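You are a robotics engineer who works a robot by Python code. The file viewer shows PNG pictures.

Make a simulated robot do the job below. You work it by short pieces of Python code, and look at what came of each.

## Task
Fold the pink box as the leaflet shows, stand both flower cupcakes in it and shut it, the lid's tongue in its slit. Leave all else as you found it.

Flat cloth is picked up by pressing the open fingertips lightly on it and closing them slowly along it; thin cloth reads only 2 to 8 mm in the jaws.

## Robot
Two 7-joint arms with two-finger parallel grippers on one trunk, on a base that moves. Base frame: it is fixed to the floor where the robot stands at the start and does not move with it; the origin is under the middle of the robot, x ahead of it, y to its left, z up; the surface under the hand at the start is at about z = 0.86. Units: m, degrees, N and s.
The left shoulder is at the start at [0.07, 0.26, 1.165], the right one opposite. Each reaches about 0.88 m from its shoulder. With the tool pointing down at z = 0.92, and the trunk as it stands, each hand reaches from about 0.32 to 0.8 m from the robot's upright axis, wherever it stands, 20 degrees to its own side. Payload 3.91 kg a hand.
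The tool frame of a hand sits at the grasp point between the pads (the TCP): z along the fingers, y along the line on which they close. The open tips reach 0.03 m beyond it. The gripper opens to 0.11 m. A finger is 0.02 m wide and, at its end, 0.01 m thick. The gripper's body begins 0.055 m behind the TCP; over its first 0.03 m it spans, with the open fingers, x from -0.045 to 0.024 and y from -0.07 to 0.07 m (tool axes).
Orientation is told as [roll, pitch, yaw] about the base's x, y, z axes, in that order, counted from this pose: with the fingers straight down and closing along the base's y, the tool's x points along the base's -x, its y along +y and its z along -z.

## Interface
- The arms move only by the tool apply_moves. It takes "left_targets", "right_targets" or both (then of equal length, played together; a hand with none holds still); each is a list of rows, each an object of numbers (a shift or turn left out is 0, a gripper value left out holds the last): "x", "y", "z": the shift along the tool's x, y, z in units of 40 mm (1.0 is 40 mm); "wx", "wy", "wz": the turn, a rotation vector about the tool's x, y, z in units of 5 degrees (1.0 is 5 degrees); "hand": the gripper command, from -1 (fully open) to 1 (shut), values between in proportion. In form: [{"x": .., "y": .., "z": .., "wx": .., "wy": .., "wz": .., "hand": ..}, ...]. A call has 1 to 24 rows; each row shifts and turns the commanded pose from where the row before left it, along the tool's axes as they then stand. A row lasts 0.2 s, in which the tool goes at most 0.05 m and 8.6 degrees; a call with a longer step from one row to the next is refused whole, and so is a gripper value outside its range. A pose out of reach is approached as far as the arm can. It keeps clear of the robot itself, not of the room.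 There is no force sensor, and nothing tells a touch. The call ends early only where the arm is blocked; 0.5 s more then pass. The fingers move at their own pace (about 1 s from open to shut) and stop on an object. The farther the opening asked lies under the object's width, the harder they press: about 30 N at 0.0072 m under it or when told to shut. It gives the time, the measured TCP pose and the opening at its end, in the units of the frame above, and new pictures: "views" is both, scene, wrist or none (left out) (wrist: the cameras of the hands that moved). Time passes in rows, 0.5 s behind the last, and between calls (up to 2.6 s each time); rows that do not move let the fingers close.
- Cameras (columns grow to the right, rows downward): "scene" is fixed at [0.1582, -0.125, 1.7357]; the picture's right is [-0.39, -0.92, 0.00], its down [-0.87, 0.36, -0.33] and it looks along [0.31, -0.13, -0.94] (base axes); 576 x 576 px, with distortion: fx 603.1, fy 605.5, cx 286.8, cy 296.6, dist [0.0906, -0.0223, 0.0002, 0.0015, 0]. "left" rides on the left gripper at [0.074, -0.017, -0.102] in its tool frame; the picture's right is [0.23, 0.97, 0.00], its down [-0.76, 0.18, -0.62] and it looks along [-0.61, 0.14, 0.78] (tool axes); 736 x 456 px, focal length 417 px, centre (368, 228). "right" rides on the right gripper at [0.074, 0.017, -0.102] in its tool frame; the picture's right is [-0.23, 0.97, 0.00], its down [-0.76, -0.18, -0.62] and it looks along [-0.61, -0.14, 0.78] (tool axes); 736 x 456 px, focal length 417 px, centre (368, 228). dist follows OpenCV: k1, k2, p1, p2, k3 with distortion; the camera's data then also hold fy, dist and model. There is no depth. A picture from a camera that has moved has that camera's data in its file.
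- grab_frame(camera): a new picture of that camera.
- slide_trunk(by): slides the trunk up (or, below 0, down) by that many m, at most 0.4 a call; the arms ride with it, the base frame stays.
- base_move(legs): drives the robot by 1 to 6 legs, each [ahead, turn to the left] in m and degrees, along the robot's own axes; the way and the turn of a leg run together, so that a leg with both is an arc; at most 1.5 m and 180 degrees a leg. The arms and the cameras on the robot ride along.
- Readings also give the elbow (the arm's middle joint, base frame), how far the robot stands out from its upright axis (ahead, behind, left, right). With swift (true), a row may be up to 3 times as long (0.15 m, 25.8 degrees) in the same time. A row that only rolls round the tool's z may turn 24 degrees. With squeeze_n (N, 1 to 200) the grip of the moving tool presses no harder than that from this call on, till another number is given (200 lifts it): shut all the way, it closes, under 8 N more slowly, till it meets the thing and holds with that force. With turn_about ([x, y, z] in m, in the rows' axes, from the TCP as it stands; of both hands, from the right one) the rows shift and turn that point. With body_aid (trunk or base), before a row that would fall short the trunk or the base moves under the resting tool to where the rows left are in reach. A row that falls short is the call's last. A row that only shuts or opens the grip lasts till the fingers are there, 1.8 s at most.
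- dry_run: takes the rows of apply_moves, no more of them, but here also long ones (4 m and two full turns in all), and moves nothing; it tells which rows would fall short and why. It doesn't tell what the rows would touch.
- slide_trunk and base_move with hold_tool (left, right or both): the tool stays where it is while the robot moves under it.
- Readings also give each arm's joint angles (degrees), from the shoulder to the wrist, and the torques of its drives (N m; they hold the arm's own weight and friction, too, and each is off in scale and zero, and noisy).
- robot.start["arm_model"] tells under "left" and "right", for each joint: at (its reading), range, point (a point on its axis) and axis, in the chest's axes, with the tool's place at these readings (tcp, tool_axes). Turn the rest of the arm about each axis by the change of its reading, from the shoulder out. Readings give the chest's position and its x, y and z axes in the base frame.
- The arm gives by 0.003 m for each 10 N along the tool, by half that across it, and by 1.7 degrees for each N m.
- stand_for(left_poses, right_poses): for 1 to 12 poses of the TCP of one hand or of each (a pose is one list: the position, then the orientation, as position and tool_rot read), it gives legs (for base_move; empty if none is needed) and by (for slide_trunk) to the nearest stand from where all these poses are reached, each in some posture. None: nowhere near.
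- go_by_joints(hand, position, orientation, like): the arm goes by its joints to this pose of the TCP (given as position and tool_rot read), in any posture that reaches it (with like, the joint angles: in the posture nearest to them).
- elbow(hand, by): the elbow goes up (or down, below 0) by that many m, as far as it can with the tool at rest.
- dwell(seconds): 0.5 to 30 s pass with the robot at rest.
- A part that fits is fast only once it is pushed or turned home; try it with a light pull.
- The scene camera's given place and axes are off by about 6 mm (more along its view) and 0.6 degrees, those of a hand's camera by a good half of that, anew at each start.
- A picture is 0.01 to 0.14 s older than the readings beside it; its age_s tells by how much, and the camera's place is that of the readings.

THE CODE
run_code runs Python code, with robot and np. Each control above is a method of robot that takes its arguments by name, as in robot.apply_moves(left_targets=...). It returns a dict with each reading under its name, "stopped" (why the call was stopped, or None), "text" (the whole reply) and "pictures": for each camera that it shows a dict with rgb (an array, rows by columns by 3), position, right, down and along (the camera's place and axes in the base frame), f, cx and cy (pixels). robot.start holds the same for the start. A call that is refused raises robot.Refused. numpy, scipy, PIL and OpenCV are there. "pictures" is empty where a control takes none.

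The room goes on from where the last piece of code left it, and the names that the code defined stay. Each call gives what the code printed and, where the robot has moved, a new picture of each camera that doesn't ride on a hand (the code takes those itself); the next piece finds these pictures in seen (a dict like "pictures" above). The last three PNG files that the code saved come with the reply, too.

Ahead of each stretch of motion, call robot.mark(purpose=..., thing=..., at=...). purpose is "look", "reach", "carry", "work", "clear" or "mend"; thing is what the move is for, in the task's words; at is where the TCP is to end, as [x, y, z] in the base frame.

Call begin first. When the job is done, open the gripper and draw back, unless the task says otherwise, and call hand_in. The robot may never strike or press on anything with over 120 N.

Request:
begin()

```text
The code runs in /workdir/runs/start0.
clock: 0.0
left_position: [0.5272, -0.0059, 1.1011]
left_tool_rot: [-0.1, 0.1, -0.1]
left_gripper_width: 0.11
left_joint angles: [137.4, -9.3, -132.5, 83.9, -42.1, 51.3, -172.3]
left_joint torques: [18.65, 7.53, 2.59, -5.65, -0.1, 0.02, -0.07]
left_elbow: [0.3358, 0.1763, 1.4233]
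right_position: [0.3391, -0.4332, 1.0261]
right_tool_rot: [0.0, 0.0, 0.0]
right_gripper_width: 0.1101
right_joint angles: [-12.0, 132.1, 5.9, 135.9, -52.9, 21.1, 149.9]
right_joint torques: [13.45, 17.2, 4.81, -2.99, 0.06, 0.01, -0.03]
right_elbow: [0.1542, -0.5411, 1.4088]
trunk travel left (down, up): [-0.675, 0.265]
robot x, y, heading: [-0.0008, 0.0003, 0.0]
stands out: [0.575, 0.284, 0.325, 0.622]
chest position: [-0.0006, -0.0004, 1.1651]
chest axes: [[1.0, 0.0, -0.0001], [0.0, 1.0, 0.0002], [0.0001, -0.0002, 1.0]]
at 0 s; pictures: scene
```

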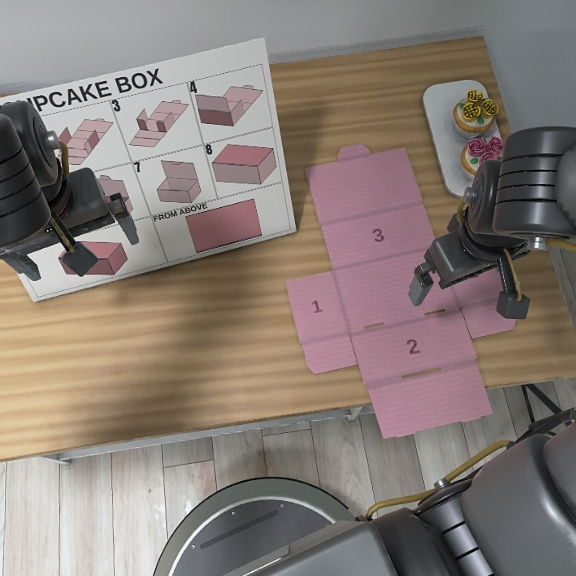

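```python
import numpy as np, cv2
from PIL import Image
print(robot.start.keys())
print(robot.start['text'])
print(robot.start['arm_model'])
def save(p,name,scale=1):
    im=Image.fromarray(np.asarray(p['rgb']).astype('uint8'))
    if scale!=1: im=im.resize((int(im.width*scale),int(im.height*scale)),Image.LANCZOS)
    im.save(name)
S0=robot.start['pictures']['scene']
print({k:v for k,v in S0.items() if k!='rgb'})
r=robot.grab_frame(camera='left'); L0=r['pictures']['left']; save(L0,'l.png',1.5)
r=robot.grab_frame(camera='right'); R0=r['pictures']['right']; save(R0,'r.png',1.5)
print({k:v for k,v in R0.items() if k!='rgb'})
save(S0,'s.png',2.5)
print(r.keys())
```

```text
dict_keys(['stopped', 'text', 'clock', 'left_position', 'left_tool_rot', 'left_gripper_width', 'left_joint angles', 'left_joint torques', 'left_elbow', 'right_position', 'right_tool_rot', 'right_gripper_width', 'right_joint angles', 'right_joint torques', 'right_elbow', 'trunk travel left (down, up)', 'robot x, y, heading', 'stands out', 'chest position', 'chest axes', 'pictures', 'arm_model'])
clock: 0.0
left_position: [0.5272, -0.0059, 1.1011]
left_tool_rot: [-0.1, 0.1, -0.1]
left_gripper_width: 0.11
left_joint angles: [137.4, -9.3, -132.5, 83.9, -42.1, 51.3, -172.3]
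left_joint torques: [18.65, 7.53, 2.59, -5.65, -0.1, 0.02, -0.07]
left_elbow: [0.3358, 0.1763, 1.4233]
right_position: [0.3391, -0.4332, 1.0261]
right_tool_rot: [0.0, 0.0, 0.0]
right_gripper_width: 0.1101
right_joint angles: [-12.0, 132.1, 5.9, 135.9, -52.9, 21.1, 149.9]
right_joint torques: [13.45, 17.2, 4.81, -2.99, 0.06, 0.01, -0.03]
right_elbow: [0.1542, -0.5411, 1.4088]
trunk travel left (down, up): [-0.675, 0.265]
robot x, y, heading: [-0.0008, 0.0003, 0.0]
stands out: [0.575, 0.284, 0.325, 0.622]
chest position: [-0.0006, -0.0004, 1.1651]
chest axes: [[1.0, 0.0, -0.0001], [0.0, 1.0, 0.0002], [0.0001, -0.0002, 1.0]]
{'left': {'at': [137.41, -9.31, -132.46, 83.89, -42.06, 51.29, -172.35], 'range': [[-66.0, 170.0], [-23.0, 147.0], [-147.0, 147.0], [2.0, 144.0], [-84.0, 84.0], [-115.0, 115.0], [-172.0, 172.0]], 'point': [[0.0698, 0.1881, 0.0], [0.0698, 0.2604, 0.0], [0.1456, 0.2421, 0.0825], [0.3354, 0.1767, 0.2581], [0.4672, 0.0021, 0.1746], [0.5272, -0.006, 0.1262], [0.5272, -0.006, 0.0712]], 'axis': [[0.0, -1.0, 0.0002], [-0.7364, 0.0002, 0.6766], [-0.6677, 0.1616, -0.7267], [0.6171, 0.6661, -0.4189], [-0.6195, 0.0831, -0.7805], [0.1332, 0.9911, -0.0002], [-0.0003, 0.0002, 1.0]], 'slides': [False, False, False, False, False, False, False], 'tcp': [0.5272, -0.006, -0.0638], 'tool_axes': [[-1.0, 0.0001, -0.0003], [0.0001, 1.0, -0.0002], [0.0003, -0.0002, -1.0]]}, 'right': {'at': [-12.05, 132.07, 5.89, 135.87, -52.86, 21.15, 149.92], 'range': [[-66.0, 170.0], [-23.0, 147.0], [-147.0, 147.0], [2.0, 144.0], [-84.0, 84.0], [-115.0, 115.0], [-172.0, 172.0]], 'point': [[0.0698, -0.1875, 0.0001], [0.0698, -0.2599, 0.0001], [0.0857, -0.3441, 0.0745], [0.1534, -0.5386, 0.244], [0.3149, -0.4184, 0.1246], [0.3391, -0.4324, 0.0523], [0.3391, -0.4324, -0.0027]], 'axis': [[0.0, -1.0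, 0.0002], [-0.978, 0.0, 0.2086], [0.1397, -0.7422, 0.6554], [0.0537, 0.6667, 0.7434], [0.807, -0.4675, 0.3609], [0.5013, 0.8653, 0.0001], [0.0002, 0.0, -1.0]], 'slides': [False, False, False, False, False, False, False], 'tcp': [0.3391, -0.4324, -0.1377], 'tool_axes': [[-1.0, 0.0001, -0.0002], [0.0001, 1.0, 0.0], [0.0002, 0.0, -1.0]]}}
{'position': array([ 0.1582, -0.125 ,  1.7357]), 'right': array([-0.3854, -0.9228,  0.    ]), 'down': array([-0.8708,  0.3636, -0.3309]), 'along': array([ 0.3053, -0.1275, -0.9437]), 'f': 603.1, 'cx': 286.8, 'cy': 296.6, 'fy': 605.5, 'dist': array([ 0.0906, -0.0223,  0.0002,  0.0015,  0.    ]), 'model': 'radial', 'age_s': 0.117}
{'position': array([ 0.2638, -0.4162,  1.1289]), 'right': array([ 0.2279,  0.9737, -0.0012]), 'down': array([ 0.7615, -0.1775,  0.6233]), 'along': array([ 0.6068, -0.1431, -0.7819]), 'f': 417.0, 'cx': 368.0, 'cy': 228.0, 'age_s': 0.03}
dict_keys(['stopped', 'text', 'taken', 'pictures'])
at 0 s; pictures: l.png, r.png, s.png
```

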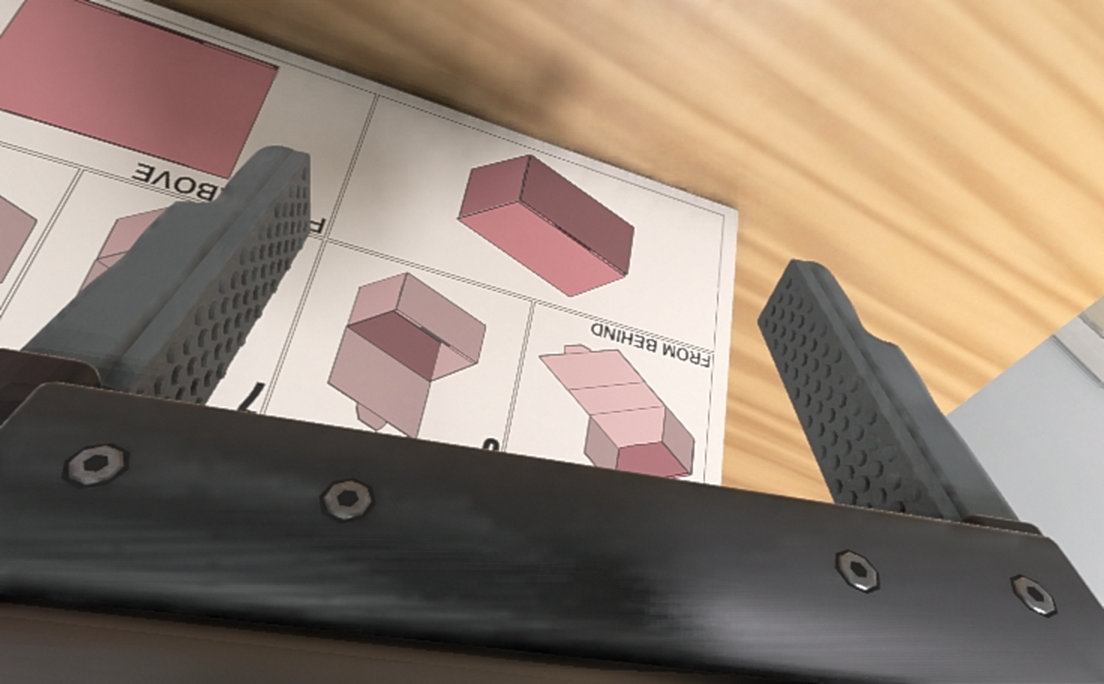

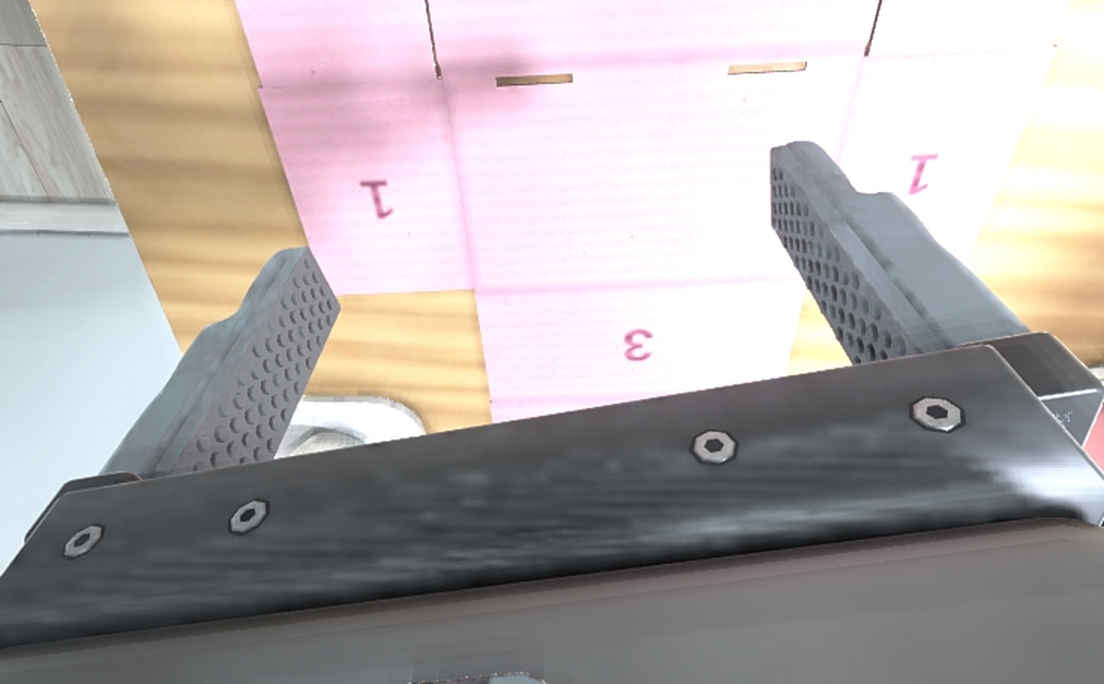

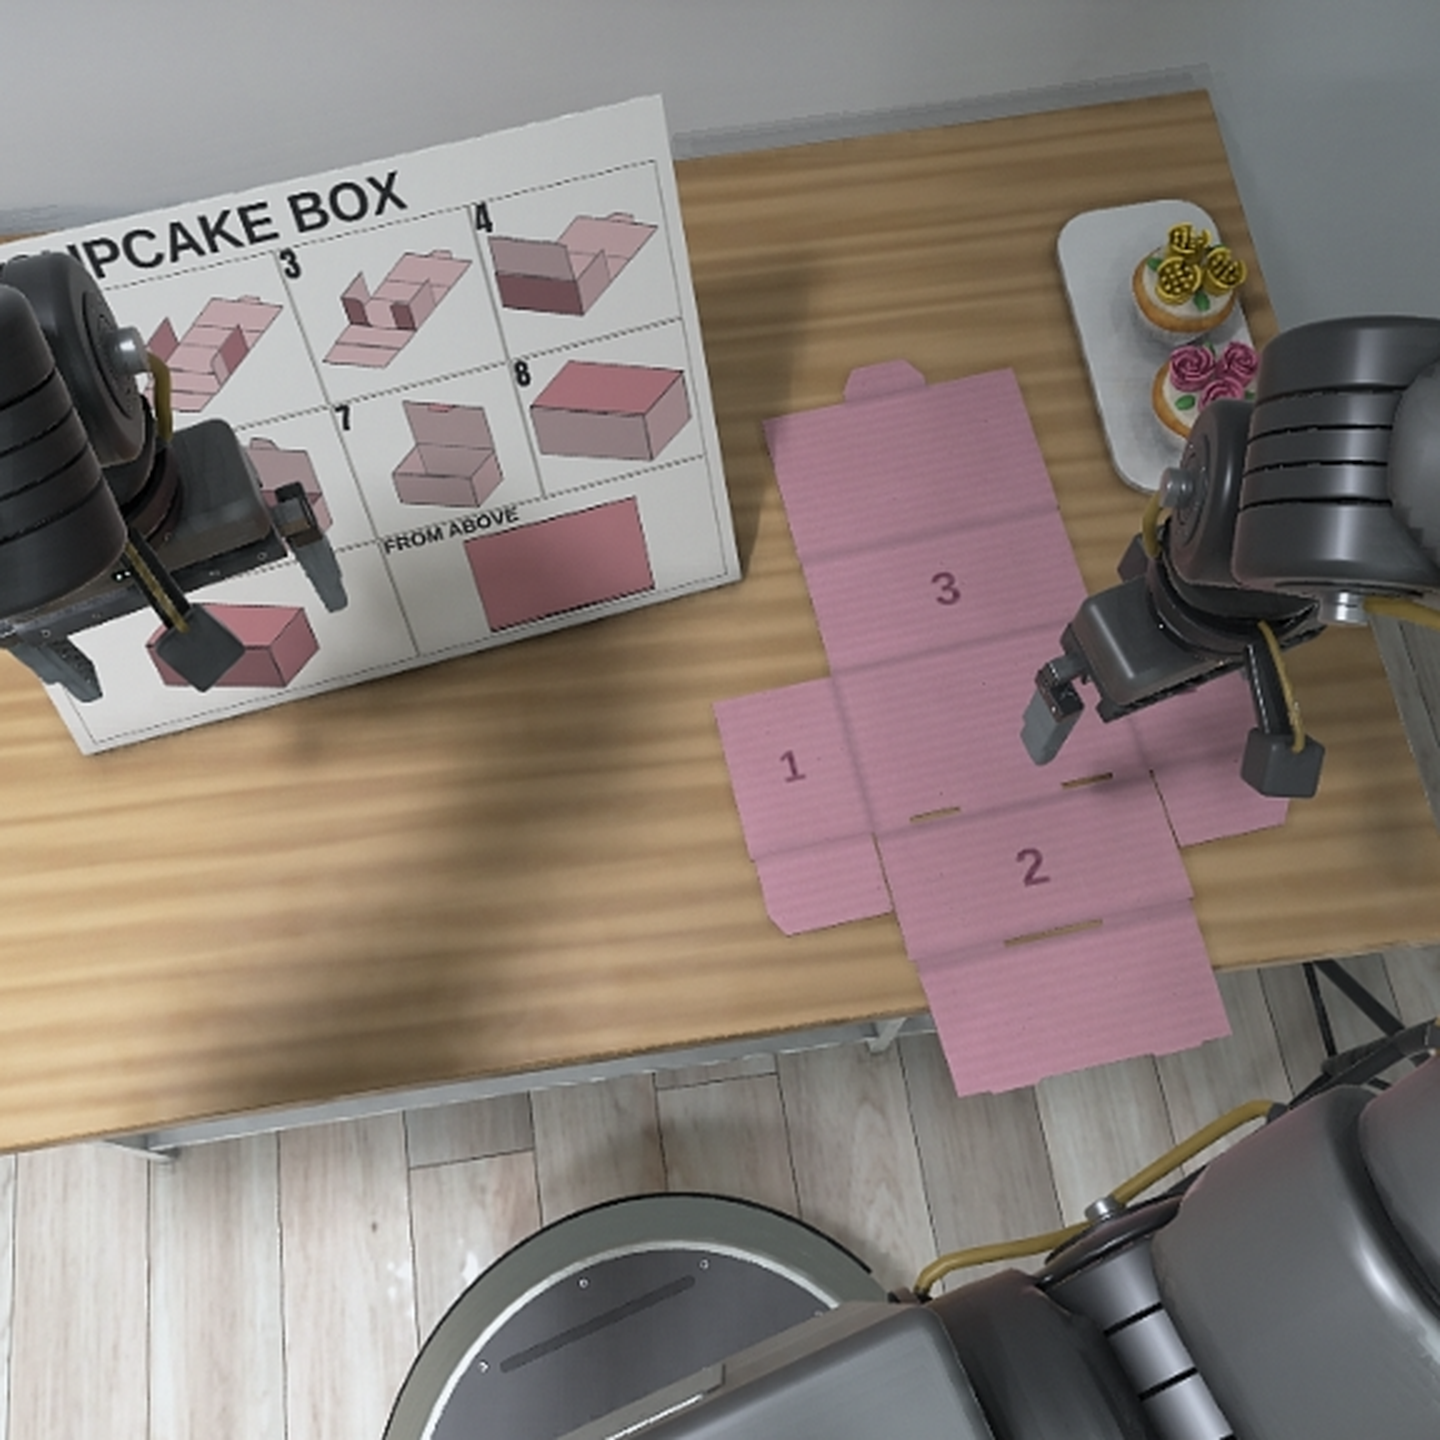

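```python
def ray(p,u,v):
    if 'dist' in p and p['dist'] is not None:
        K=np.array([[p['f'],0,p['cx']],[0,p.get('fy',p['f']),p['cy']],[0,0,1]])
        xy=cv2.undistortPoints(np.array([[[u,v]]],float),K,np.array(p['dist'],float))[0,0]
    else:
        xy=np.array([(u-p['cx'])/p['f'],(v-p['cy'])/p['f']])
    d=xy[0]*np.array(p['right'])+xy[1]*np.array(p['down'])+np.array(p['along'])
    return np.array(p['position']),d/np.linalg.norm(d)
def hit(p,u,v,z=0.86):
    o,d=ray(p,u,v); return o+d*(z-o[2])/d[2]
def proj(p,P):
    P=np.atleast_2d(np.array(P,float))-np.array(p['position'])
    c=np.stack([P@np.array(p['right']),P@np.array(p['down']),P@np.array(p['along'])],1)
    x=c[:,0]/c[:,2]; y=c[:,1]/c[:,2]
    if 'dist' in p and p['dist'] is not None:
        k1,k2,p1,p2,k3=p['dist']; r2=x*x+y*y; f=1+k1*r2+k2*r2**2+k3*r2**3
        x,y=x*f+2*p1*x*y+p2*(r2+2*x*x), y*f+p1*(r2+2*y*y)+2*p2*x*y
    return np.stack([x*p['f']+p['cx'],y*p.get('fy',p['f'])+p['cy']],1)
def tri(obs):
    A=np.zeros((3,3));b=np.zeros(3)
    for p,u,v in obs:
        o,d=ray(p,u,v);M=np.eye(3)-np.outer(d,d);A+=M;b+=M@o
    X=np.linalg.solve(A,b)
    return X,[np.round(proj(p,X)[0]-[u,v],1) for p,u,v in obs]
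def crop(p,box,name,scale=4,grid=True):
    from PIL import ImageDraw
    im=Image.fromarray(np.asarray(p['rgb']).astype('uint8')).crop(box)
    im=im.resize((int(im.width*scale),int(im.height*scale)),Image.BICUBIC)
    if grid:
        d=ImageDraw.Draw(im)
        st=20
        for u in range((box[0]//st+1)*st,box[2],st):
            x=(u-box[0]+0.5)*scale; d.line([(x,0),(x,10)],fill=(255,0,0)); d.text((x+2,10),str(u),fill=(255,0,0))
        for v in range((box[1]//st+1)*st,box[3],st):
            y=(v-box[1]+0.5)*scale; d.line([(0,y),(10,y)],fill=(255,0,0)); d.text((12,y-4),str(v),fill=(255,0,0))
    im.save(name)
np.set_printoptions(precision=4,suppress=True,linewidth=150)
pts={'lidBL':(763,420),'lidBR':(1013,368),'tongL0':(843,402),'tongL1':(851,370),'tongR1':(906,360),'tongR0':(928,386),
'lidhingeL':(798,560),'lidhingeR':(1059,508),'backL':(832,677),'wallLB':(714,704),'wallLF':(751,860),'earLo':(770,918),'earLf':(788,936),'earLi':(890,912),
'baseFL':(874,834),'baseFR':(1152,771),'earRi':(1183,847),'earRo':(1283,824),'frontTopL':(912,961),'frontTopR':(1194,899),'innerL':(959,1096),'innerR':(1231,1034),
'slitL':(1005,943),'slitR':(1101,923),'slot1L':(911,820),'slot1R':(960,810),'slot2L':(1062,786),'slot2R':(1112,776),'tab1L':(994,1093),'tab1R':(1040,1083),'tab2L':(1156,1056),'tab2R':(1204,1045),
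'tableF1':(0,1152),'tableF2':(925,1008),'tableF3':(1225,966),'tableF4':(1440,940),'tableBR':(1208,90),'tableR':(1378,630),'tableB':(680,160),'leafBL':(87,753),'leafBR':(741,580),
'plateTL':(1060,220),'plateBL':(1122,485),'plateTR':(1200,202)}
for k,(u,v) in pts.items(): print(k,hit(S0,(u+.5)/2.5-.5,(v+.5)/2.5-.5))
crop(S0,(50,30,300,270),'a.png',5)
crop(S0,(270,130,530,450),'b.png',4)
for nm,a,b in [('slot1L',(911,820),(806,66)),('slot1R',(960,810),(729,70)),('slot2L',(1062,786),(573,78)),('slot2R',(1112,776),(497,81))]:
    print(nm,tri([(S0,(a[0]+.5)/2.5-.5,(a[1]+.5)/2.5-.5),(R0,(b[0]+.5)/1.5-.5,(b[1]+.5)/1.5-.5)]), hit(R0,(b[0]+.5)/1.5-.5,(b[1]+.5)/1.5-.5))
```

```text
lidBL [ 0.6378 -0.3577  0.86  ]
lidBR [ 0.6089 -0.5265  0.86  ]
tongL0 [ 0.6296 -0.412   0.86  ]
tongL1 [ 0.6498 -0.4268  0.86  ]
tongR1 [ 0.6424 -0.4637  0.86  ]
tongR0 [ 0.6186 -0.4689  0.86  ]
lidhingeL [ 0.5355 -0.3383  0.86  ]
lidhingeR [ 0.504  -0.5081  0.86  ]
backL [ 0.4537 -0.3257  0.86  ]
wallLB [ 0.4655 -0.2508  0.86  ]
wallLF [ 0.3652 -0.233   0.86  ]
earLo [ 0.3285 -0.2296  0.86  ]
earLf [ 0.3146 -0.2351  0.86  ]
earLi [ 0.3047 -0.2964  0.86  ]
baseFL [ 0.3515 -0.3076  0.86  ]
baseFR [ 0.3231 -0.4792  0.86  ]
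earRi [ 0.2741 -0.4734  0.86  ]
earRo [ 0.2642 -0.5343  0.86  ]
frontTopL [ 0.2735 -0.296   0.86  ]
frontTopR [ 0.2439 -0.4641  0.86  ]
innerL [ 0.1944 -0.2877  0.86  ]
innerR [ 0.1674 -0.4451  0.86  ]
slitL [ 0.2624 -0.3506  0.86  ]
slitR [ 0.2517 -0.4075  0.86  ]
slot1L [ 0.3509 -0.3318  0.86  ]
slot1R [ 0.3452 -0.3617  0.86  ]
slot2L [ 0.3353 -0.425   0.86  ]
slot2R [ 0.3294 -0.4556  0.86  ]
tab1L [ 0.1884 -0.3066  0.86  ]
tab1R [ 0.1836 -0.333   0.86  ]
tab2L [ 0.1723 -0.4003  0.86  ]
tab2R [ 0.1676 -0.4281  0.86  ]
tableF1 [0.3743 0.2134 0.86  ]
tableF2 [ 0.2461 -0.2913  0.86  ]
tableF3 [ 0.2025 -0.4612  0.86  ]
tableF4 [ 0.1701 -0.581   0.86  ]
tableBR [ 0.7563 -0.7488  0.86  ]
tableR [ 0.3516 -0.6495  0.86  ]
tableB [ 0.8495 -0.3848  0.86  ]
leafBL [0.5825 0.1121 0.86  ]
leafBR [ 0.5367 -0.2992  0.86  ]
plateTL [ 0.701  -0.6068  0.86  ]
plateBL [ 0.503  -0.5527  0.86  ]
plateTR [ 0.6758 -0.7003  0.86  ]
slot1L (array([ 0.3531, -0.3322,  0.8611]), [array([-0.3, -1.6]), array([ 0.6, -4.4])]) [ 0.3561 -0.3322  0.86  ]
slot1R (array([ 0.3478, -0.3624,  0.8602]), [array([-0.3, -1.7]), array([ 0.4, -4.6])]) [ 0.3505 -0.3628  0.86  ]
slot2L (array([ 0.3367, -0.4249,  0.862 ]), [array([-0.2, -1.1]), array([ 0. , -3.2])]) [ 0.3391 -0.4254  0.86  ]
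slot2R (array([ 0.3307, -0.4553,  0.8624]), [array([-0.2, -1.1]), array([-0. , -3.1])]) [ 0.3331 -0.4562  0.86  ]
at 0 s; pictures: a.png, b.png
```

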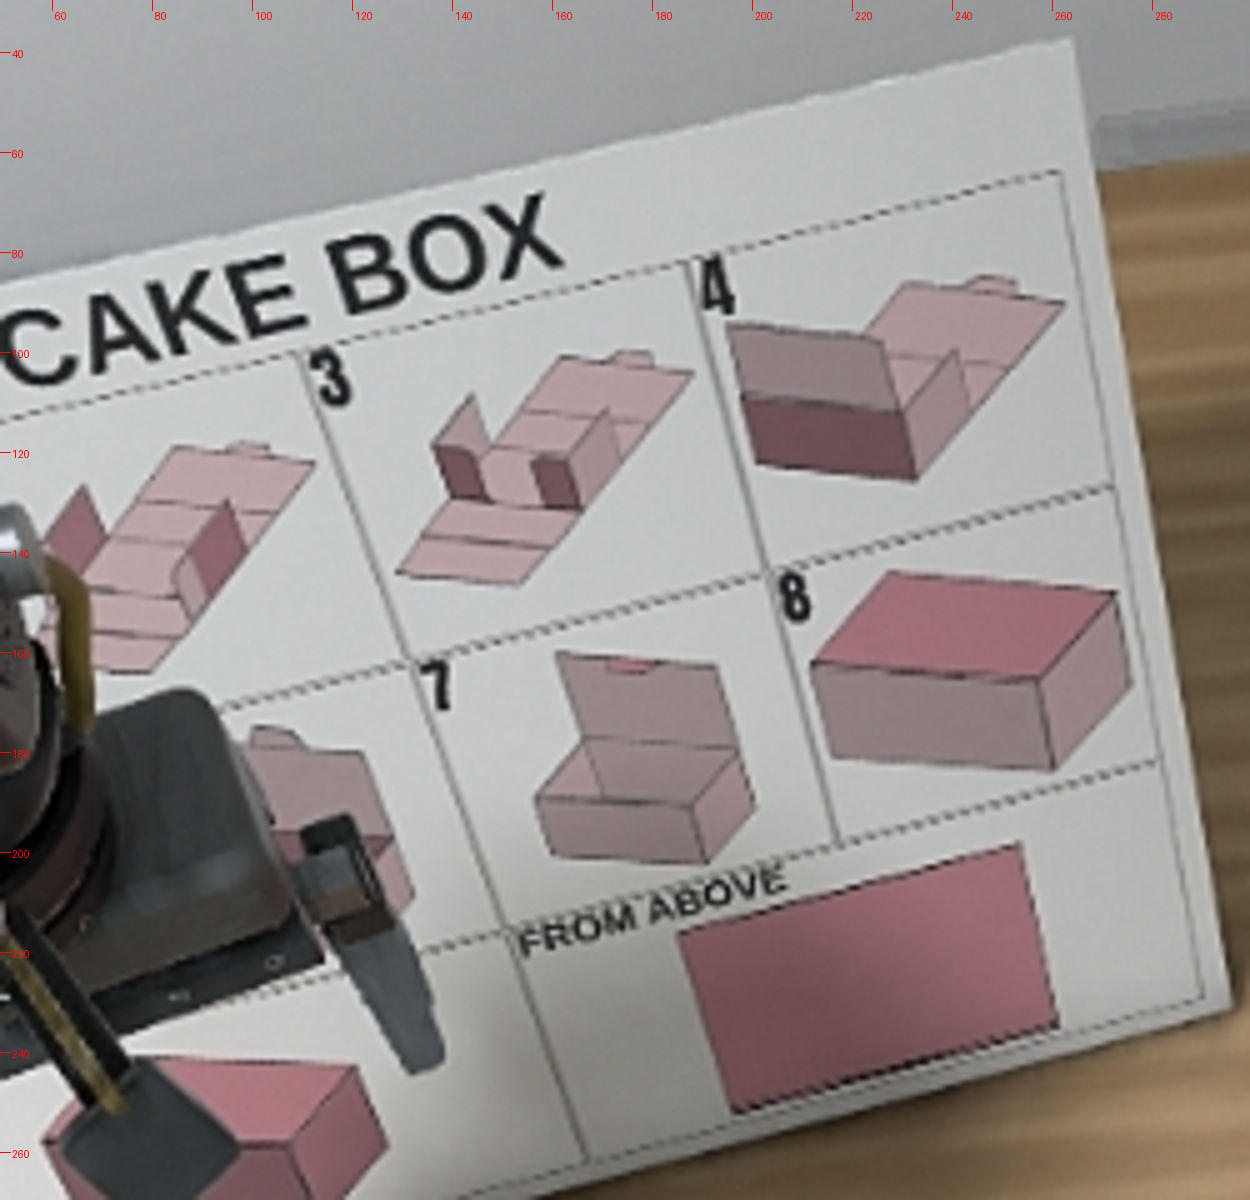

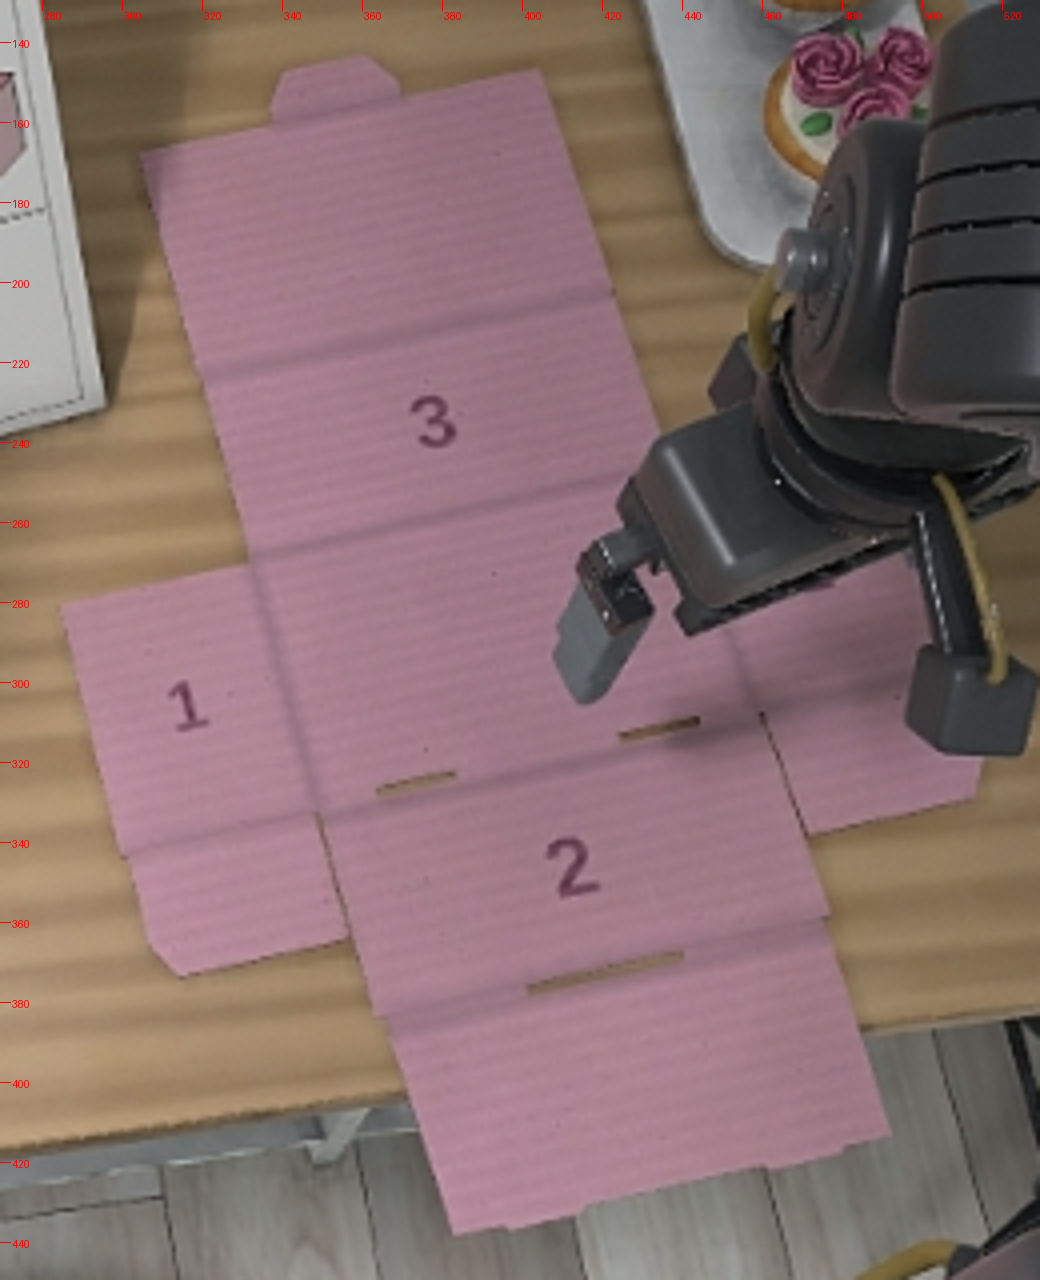

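```python
from scipy.spatial.transform import Rotation as Rot
from PIL import ImageDraw
def Rz(d): return Rot.from_euler('z',d,degrees=True).as_matrix()
BOX={'o':np.array([0.3373,-0.3934,0.86]),'yaw':-9.7}
def b2w(p,B=None):
    B=B or BOX; return B['o']+np.array(p,float)@Rz(B['yaw']).T
def w2b(P,B=None):
    B=B or BOX; return (np.array(P,float)-B['o'])@Rz(B['yaw'])
def ortho(p,name,ar=(-0.18,0.33),br=(-0.2,0.2),z=0.002,res=0.0004,B=None,gamma=1):
    A=np.arange(ar[1],ar[0],-res);Bb=np.arange(br[1],br[0],-res)
    aa,bb=np.meshgrid(A,Bb,indexing='ij')
    P=b2w(np.stack([aa.ravel(),bb.ravel(),np.full(aa.size,z)],1),B)
    uv=proj(p,P).astype('float32')
    im=cv2.remap(np.asarray(p['rgb']).astype('uint8'),uv[:,0].reshape(aa.shape),uv[:,1].reshape(aa.shape),cv2.INTER_CUBIC)
    if gamma!=1: im=(255*(im/255.)**gamma).astype('uint8')
    im=Image.fromarray(im);d=ImageDraw.Draw(im)
    for a in np.arange(np.ceil(ar[0]/.02)*.02,ar[1],.02):
        y=(ar[1]-a)/res;d.line([(0,y),(12,y)],fill=(0,0,255));d.text((14,y-5),'%d'%round(a*1000),fill=(0,0,255))
    for b in np.arange(np.ceil(br[0]/.02)*.02,br[1],.02):
        x=(br[1]-b)/res;d.line([(x,0),(x,12)],fill=(0,0,255));d.text((x-8,14),'%d'%round(b*1000),fill=(0,0,255))
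    im.save(name)
ortho(S0,'a.png'); ortho(R0,'b.png',ar=(-0.06,0.22),res=0.0003,gamma=3)
im=(255*(np.asarray(R0['rgb'])/255.)**4).astype('uint8'); Image.fromarray(im).resize((1472,912),Image.BICUBIC).save('c.png')
for k,(u,v) in pts.items(): print(k,np.round(1000*w2b(hit(S0,(u+.5)/2.5-.5,(v+.5)/2.5-.5,0.862)),1))
```

```text
lidBL [289.   86.2   2. ]
lidBR [288.9 -84.7   2. ]
tongL0 [290.1  31.4   2. ]
tongL1 [312.4  20.2   2. ]
tongR1 [311.3 -17.4   2. ]
tongR0 [288.9 -26.4   2. ]
lidhingeL [185.2  88.    2. ]
lidhingeR [182.7 -84.3   2. ]
backL [102.6  86.7   2. ]
wallLB [101.6 162.3   2. ]
wallLF [ -0.1 163.    2. ]
earLo [-36.7 160.2   2. ]
earLf [-49.4 152.4   2. ]
earLi [-48.9  90.5   2. ]
baseFL [-1.  87.3  2. ]
baseFR [ -0.1 -86.2   2. ]
earRi [-49.2 -88.8   2. ]
earRo [ -48.7 -150.3    2. ]
frontTopL [-79.7  85.6   2. ]
frontTopR [-80.5 -84.7   2. ]
innerL [-158.8   80.5    2. ]
innerR [-158.9  -78.9    2. ]
slitL [-81.4  30.1   2. ]
slitR [-82.3 -27.7   2. ]
slot1L [ 2.5 63.4  2. ]
slot1R [ 2.  33.1  2. ]
slot2L [  2.8 -30.9   2. ]
slot2R [  2.2 -61.9   2. ]
tab1L [-161.5   60.8    2. ]
tab1R [-161.8   34.1    2. ]
tab2L [-161.6  -33.9    2. ]
tab2R [-161.5  -62.1    2. ]
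tableF1 [-66.2 603.5   2. ]
tableF2 [-107.4   85.7    2. ]
tableF3 [-121.6  -88.8    2. ]
tableF4 [-133.4 -212.     2. ]
tableBR [ 471.4 -278.5    2. ]
tableR [  56.6 -249.     2. ]
tableB [501.8  95.2   2. ]
leafBL [155.7 538.9   2. ]
leafBR [179.8 126.7   2. ]
plateTL [ 393.1 -148.1    2. ]
plateBL [ 189.2 -128.3    2. ]
plateTR [ 384.  -244.4    2. ]
at 0 s; pictures: a.png, b.png, c.png
```

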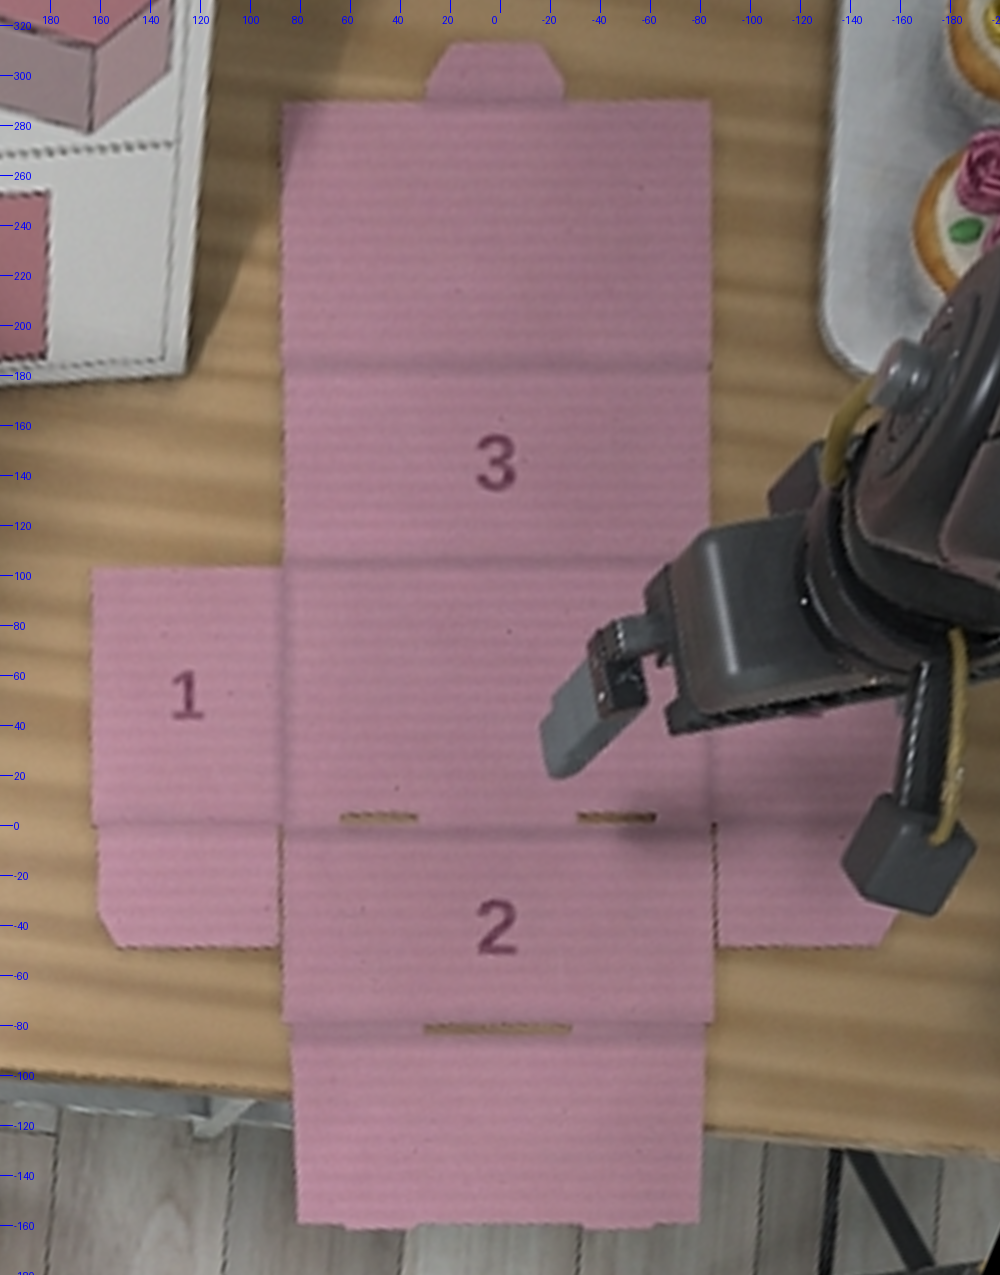

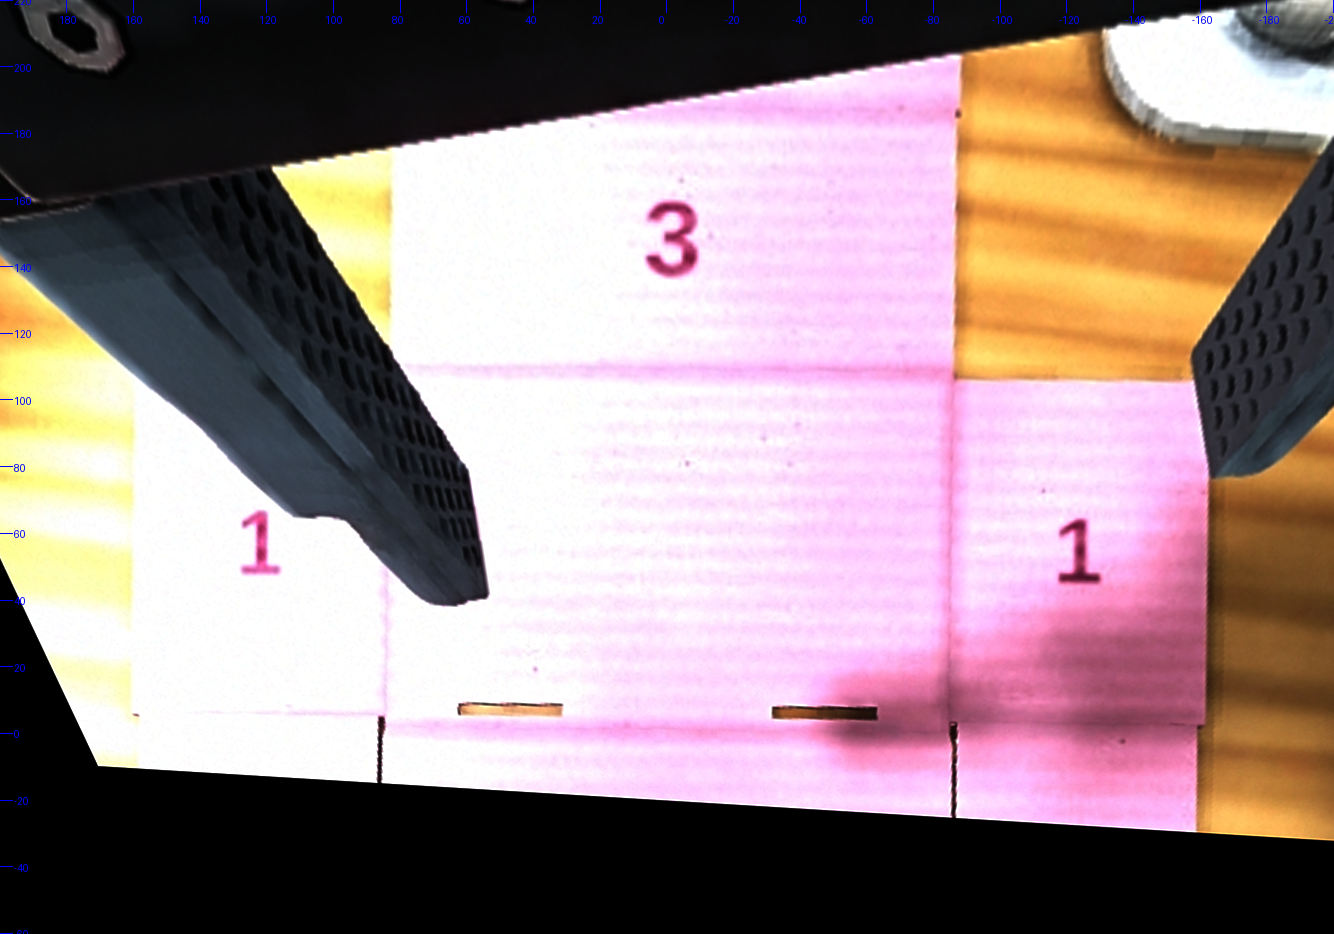

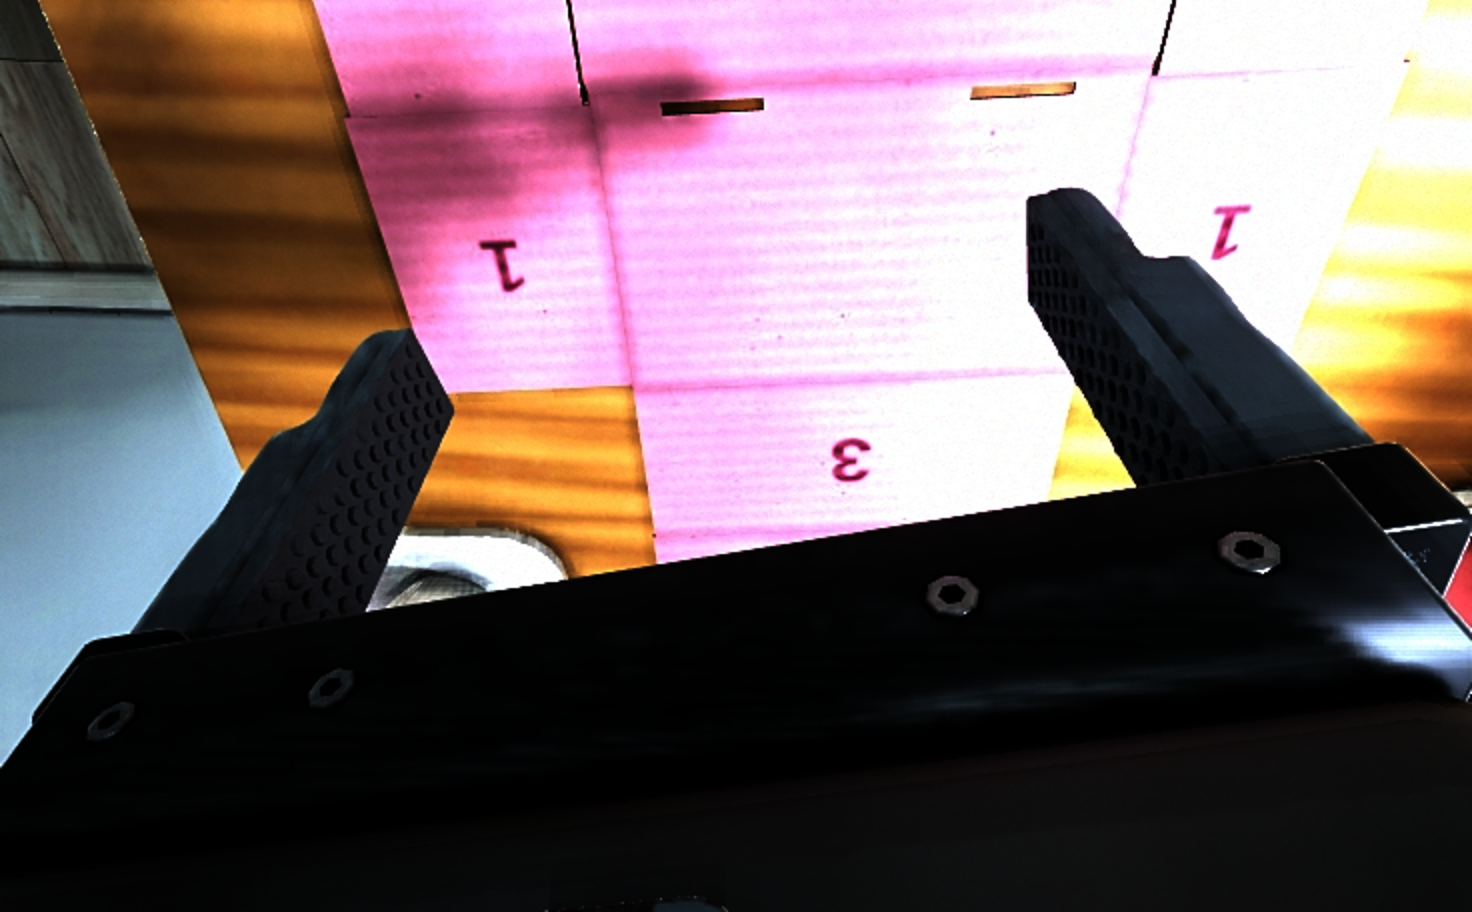

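```python
def s25(u,v): return ((u+.5)/2.5-.5,(v+.5)/2.5-.5)
def s15(u,v): return ((u+.5)/1.5-.5,(v+.5)/1.5-.5)
BL=hit(S0,*s25(87,753));BR=hit(S0,*s25(741,580))
e=(BR-BL)/np.linalg.norm(BR-BL)
o,d=ray(S0,*s25(660,95)); t=(BR-o)@e/(d@e); TR=o+t*d
print('leaf',BL,BR,TR,np.linalg.norm(BR-BL),np.linalg.norm(TR-BR), w2b(TR))
print('left cam corner',tri([(S0,*s25(87,753)),(L0,*s15(738,210))]))
for nm,uv in [('wall base1',(0,203)),('wall base2',(115,205)),('wall top',(0,232))]:
    print(nm,hit(R0,*s15(*uv),0.0))
for nm,uv in [('blackleg',(1335,1050)),('blackleg2',(1400,1030)),('blackleg3',(1310,965)),('base rim',(690,1192)),('rim2',(385,1435)),('rim3',(885,1295)),('tleg',(165,1160)),('tleg2',(880,1050)),('baseb',(1400,700)),('baseb2',(1438,760))]:
    print(nm,[hit(S0,*s25(*uv),z) for z in (0,0.3)])
crop(S0,(456,230,576,470),'a.png',5)
crop(S0,(410,60,530,210),'b.png',8)
crop(R0,(490,70,680,260),'c.png',6)
print(robot.stand_for(left_poses=[[0.39,-0.40,0.892,0,0,-10],[0.42,-0.24,0.892,0,0,-10]],right_poses=[[0.39,-0.40,0.892,0,0,-10],[0.36,-0.56,0.892,0,0,-10],[0.58,-0.64,0.92,0,0,-10]]))
```

```text
leaf [0.5825 0.1121 0.86  ] [ 0.5367 -0.2992  0.86  ] [ 0.6942 -0.3167  1.1079] 0.41380056759962364 0.2942232610809358 [0.3389 0.1357 0.2479]
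left cam corner (array([0.5748, 0.1071, 0.8904]), [array([-3.5, -3.3]), array([-1. , -8.4])])
wall base1 [ 0.5536 -1.5987  0.    ]
wall base2 [ 0.6087 -1.3815  0.    ]
wall top [ 0.6077 -1.6475  0.    ]
blackleg [array([ 0.1182, -0.8565,  0.    ]), array([ 0.1251, -0.7301,  0.3   ])]
blackleg2 [array([ 0.1109, -0.9338,  0.    ]), array([ 0.119, -0.794,  0.3  ])]
blackleg3 [array([ 0.2112, -0.8801,  0.    ]), array([ 0.2021, -0.7496,  0.3   ])]
base rim [array([ 0.251 , -0.1306,  0.    ]), array([ 0.235 , -0.1296,  0.3   ])]
rim2 [array([0.1556, 0.2491, 0.    ]), array([0.156 , 0.1845, 0.3   ])]
rim3 [array([ 0.0754, -0.2839,  0.    ]), array([ 0.0897, -0.2564,  0.3   ])]
tleg [array([0.5076, 0.386 , 0.    ]), array([0.4472, 0.2977, 0.3   ])]
tleg2 [array([ 0.3092, -0.3872,  0.    ]), array([ 0.2831, -0.3419,  0.3   ])]
baseb [array([ 0.4518, -1.1413,  0.    ]), array([ 0.401 , -0.9656,  0.3   ])]
baseb2 [array([ 0.3689, -1.142 ,  0.    ]), array([ 0.3324, -0.9662,  0.3   ])]
{'stopped': None, 'text': 'legs: [[0.0, -45.0], [0.1061, 0.0], [0.0, 15.0]]\nby: -0.1', 'legs': [[0.0, -45.0], [0.1061, 0.0], [0.0, 15.0]], 'by': -0.1, 'pictures': {}}
at 0 s; pictures: scene, a.png, b.png, c.png
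```

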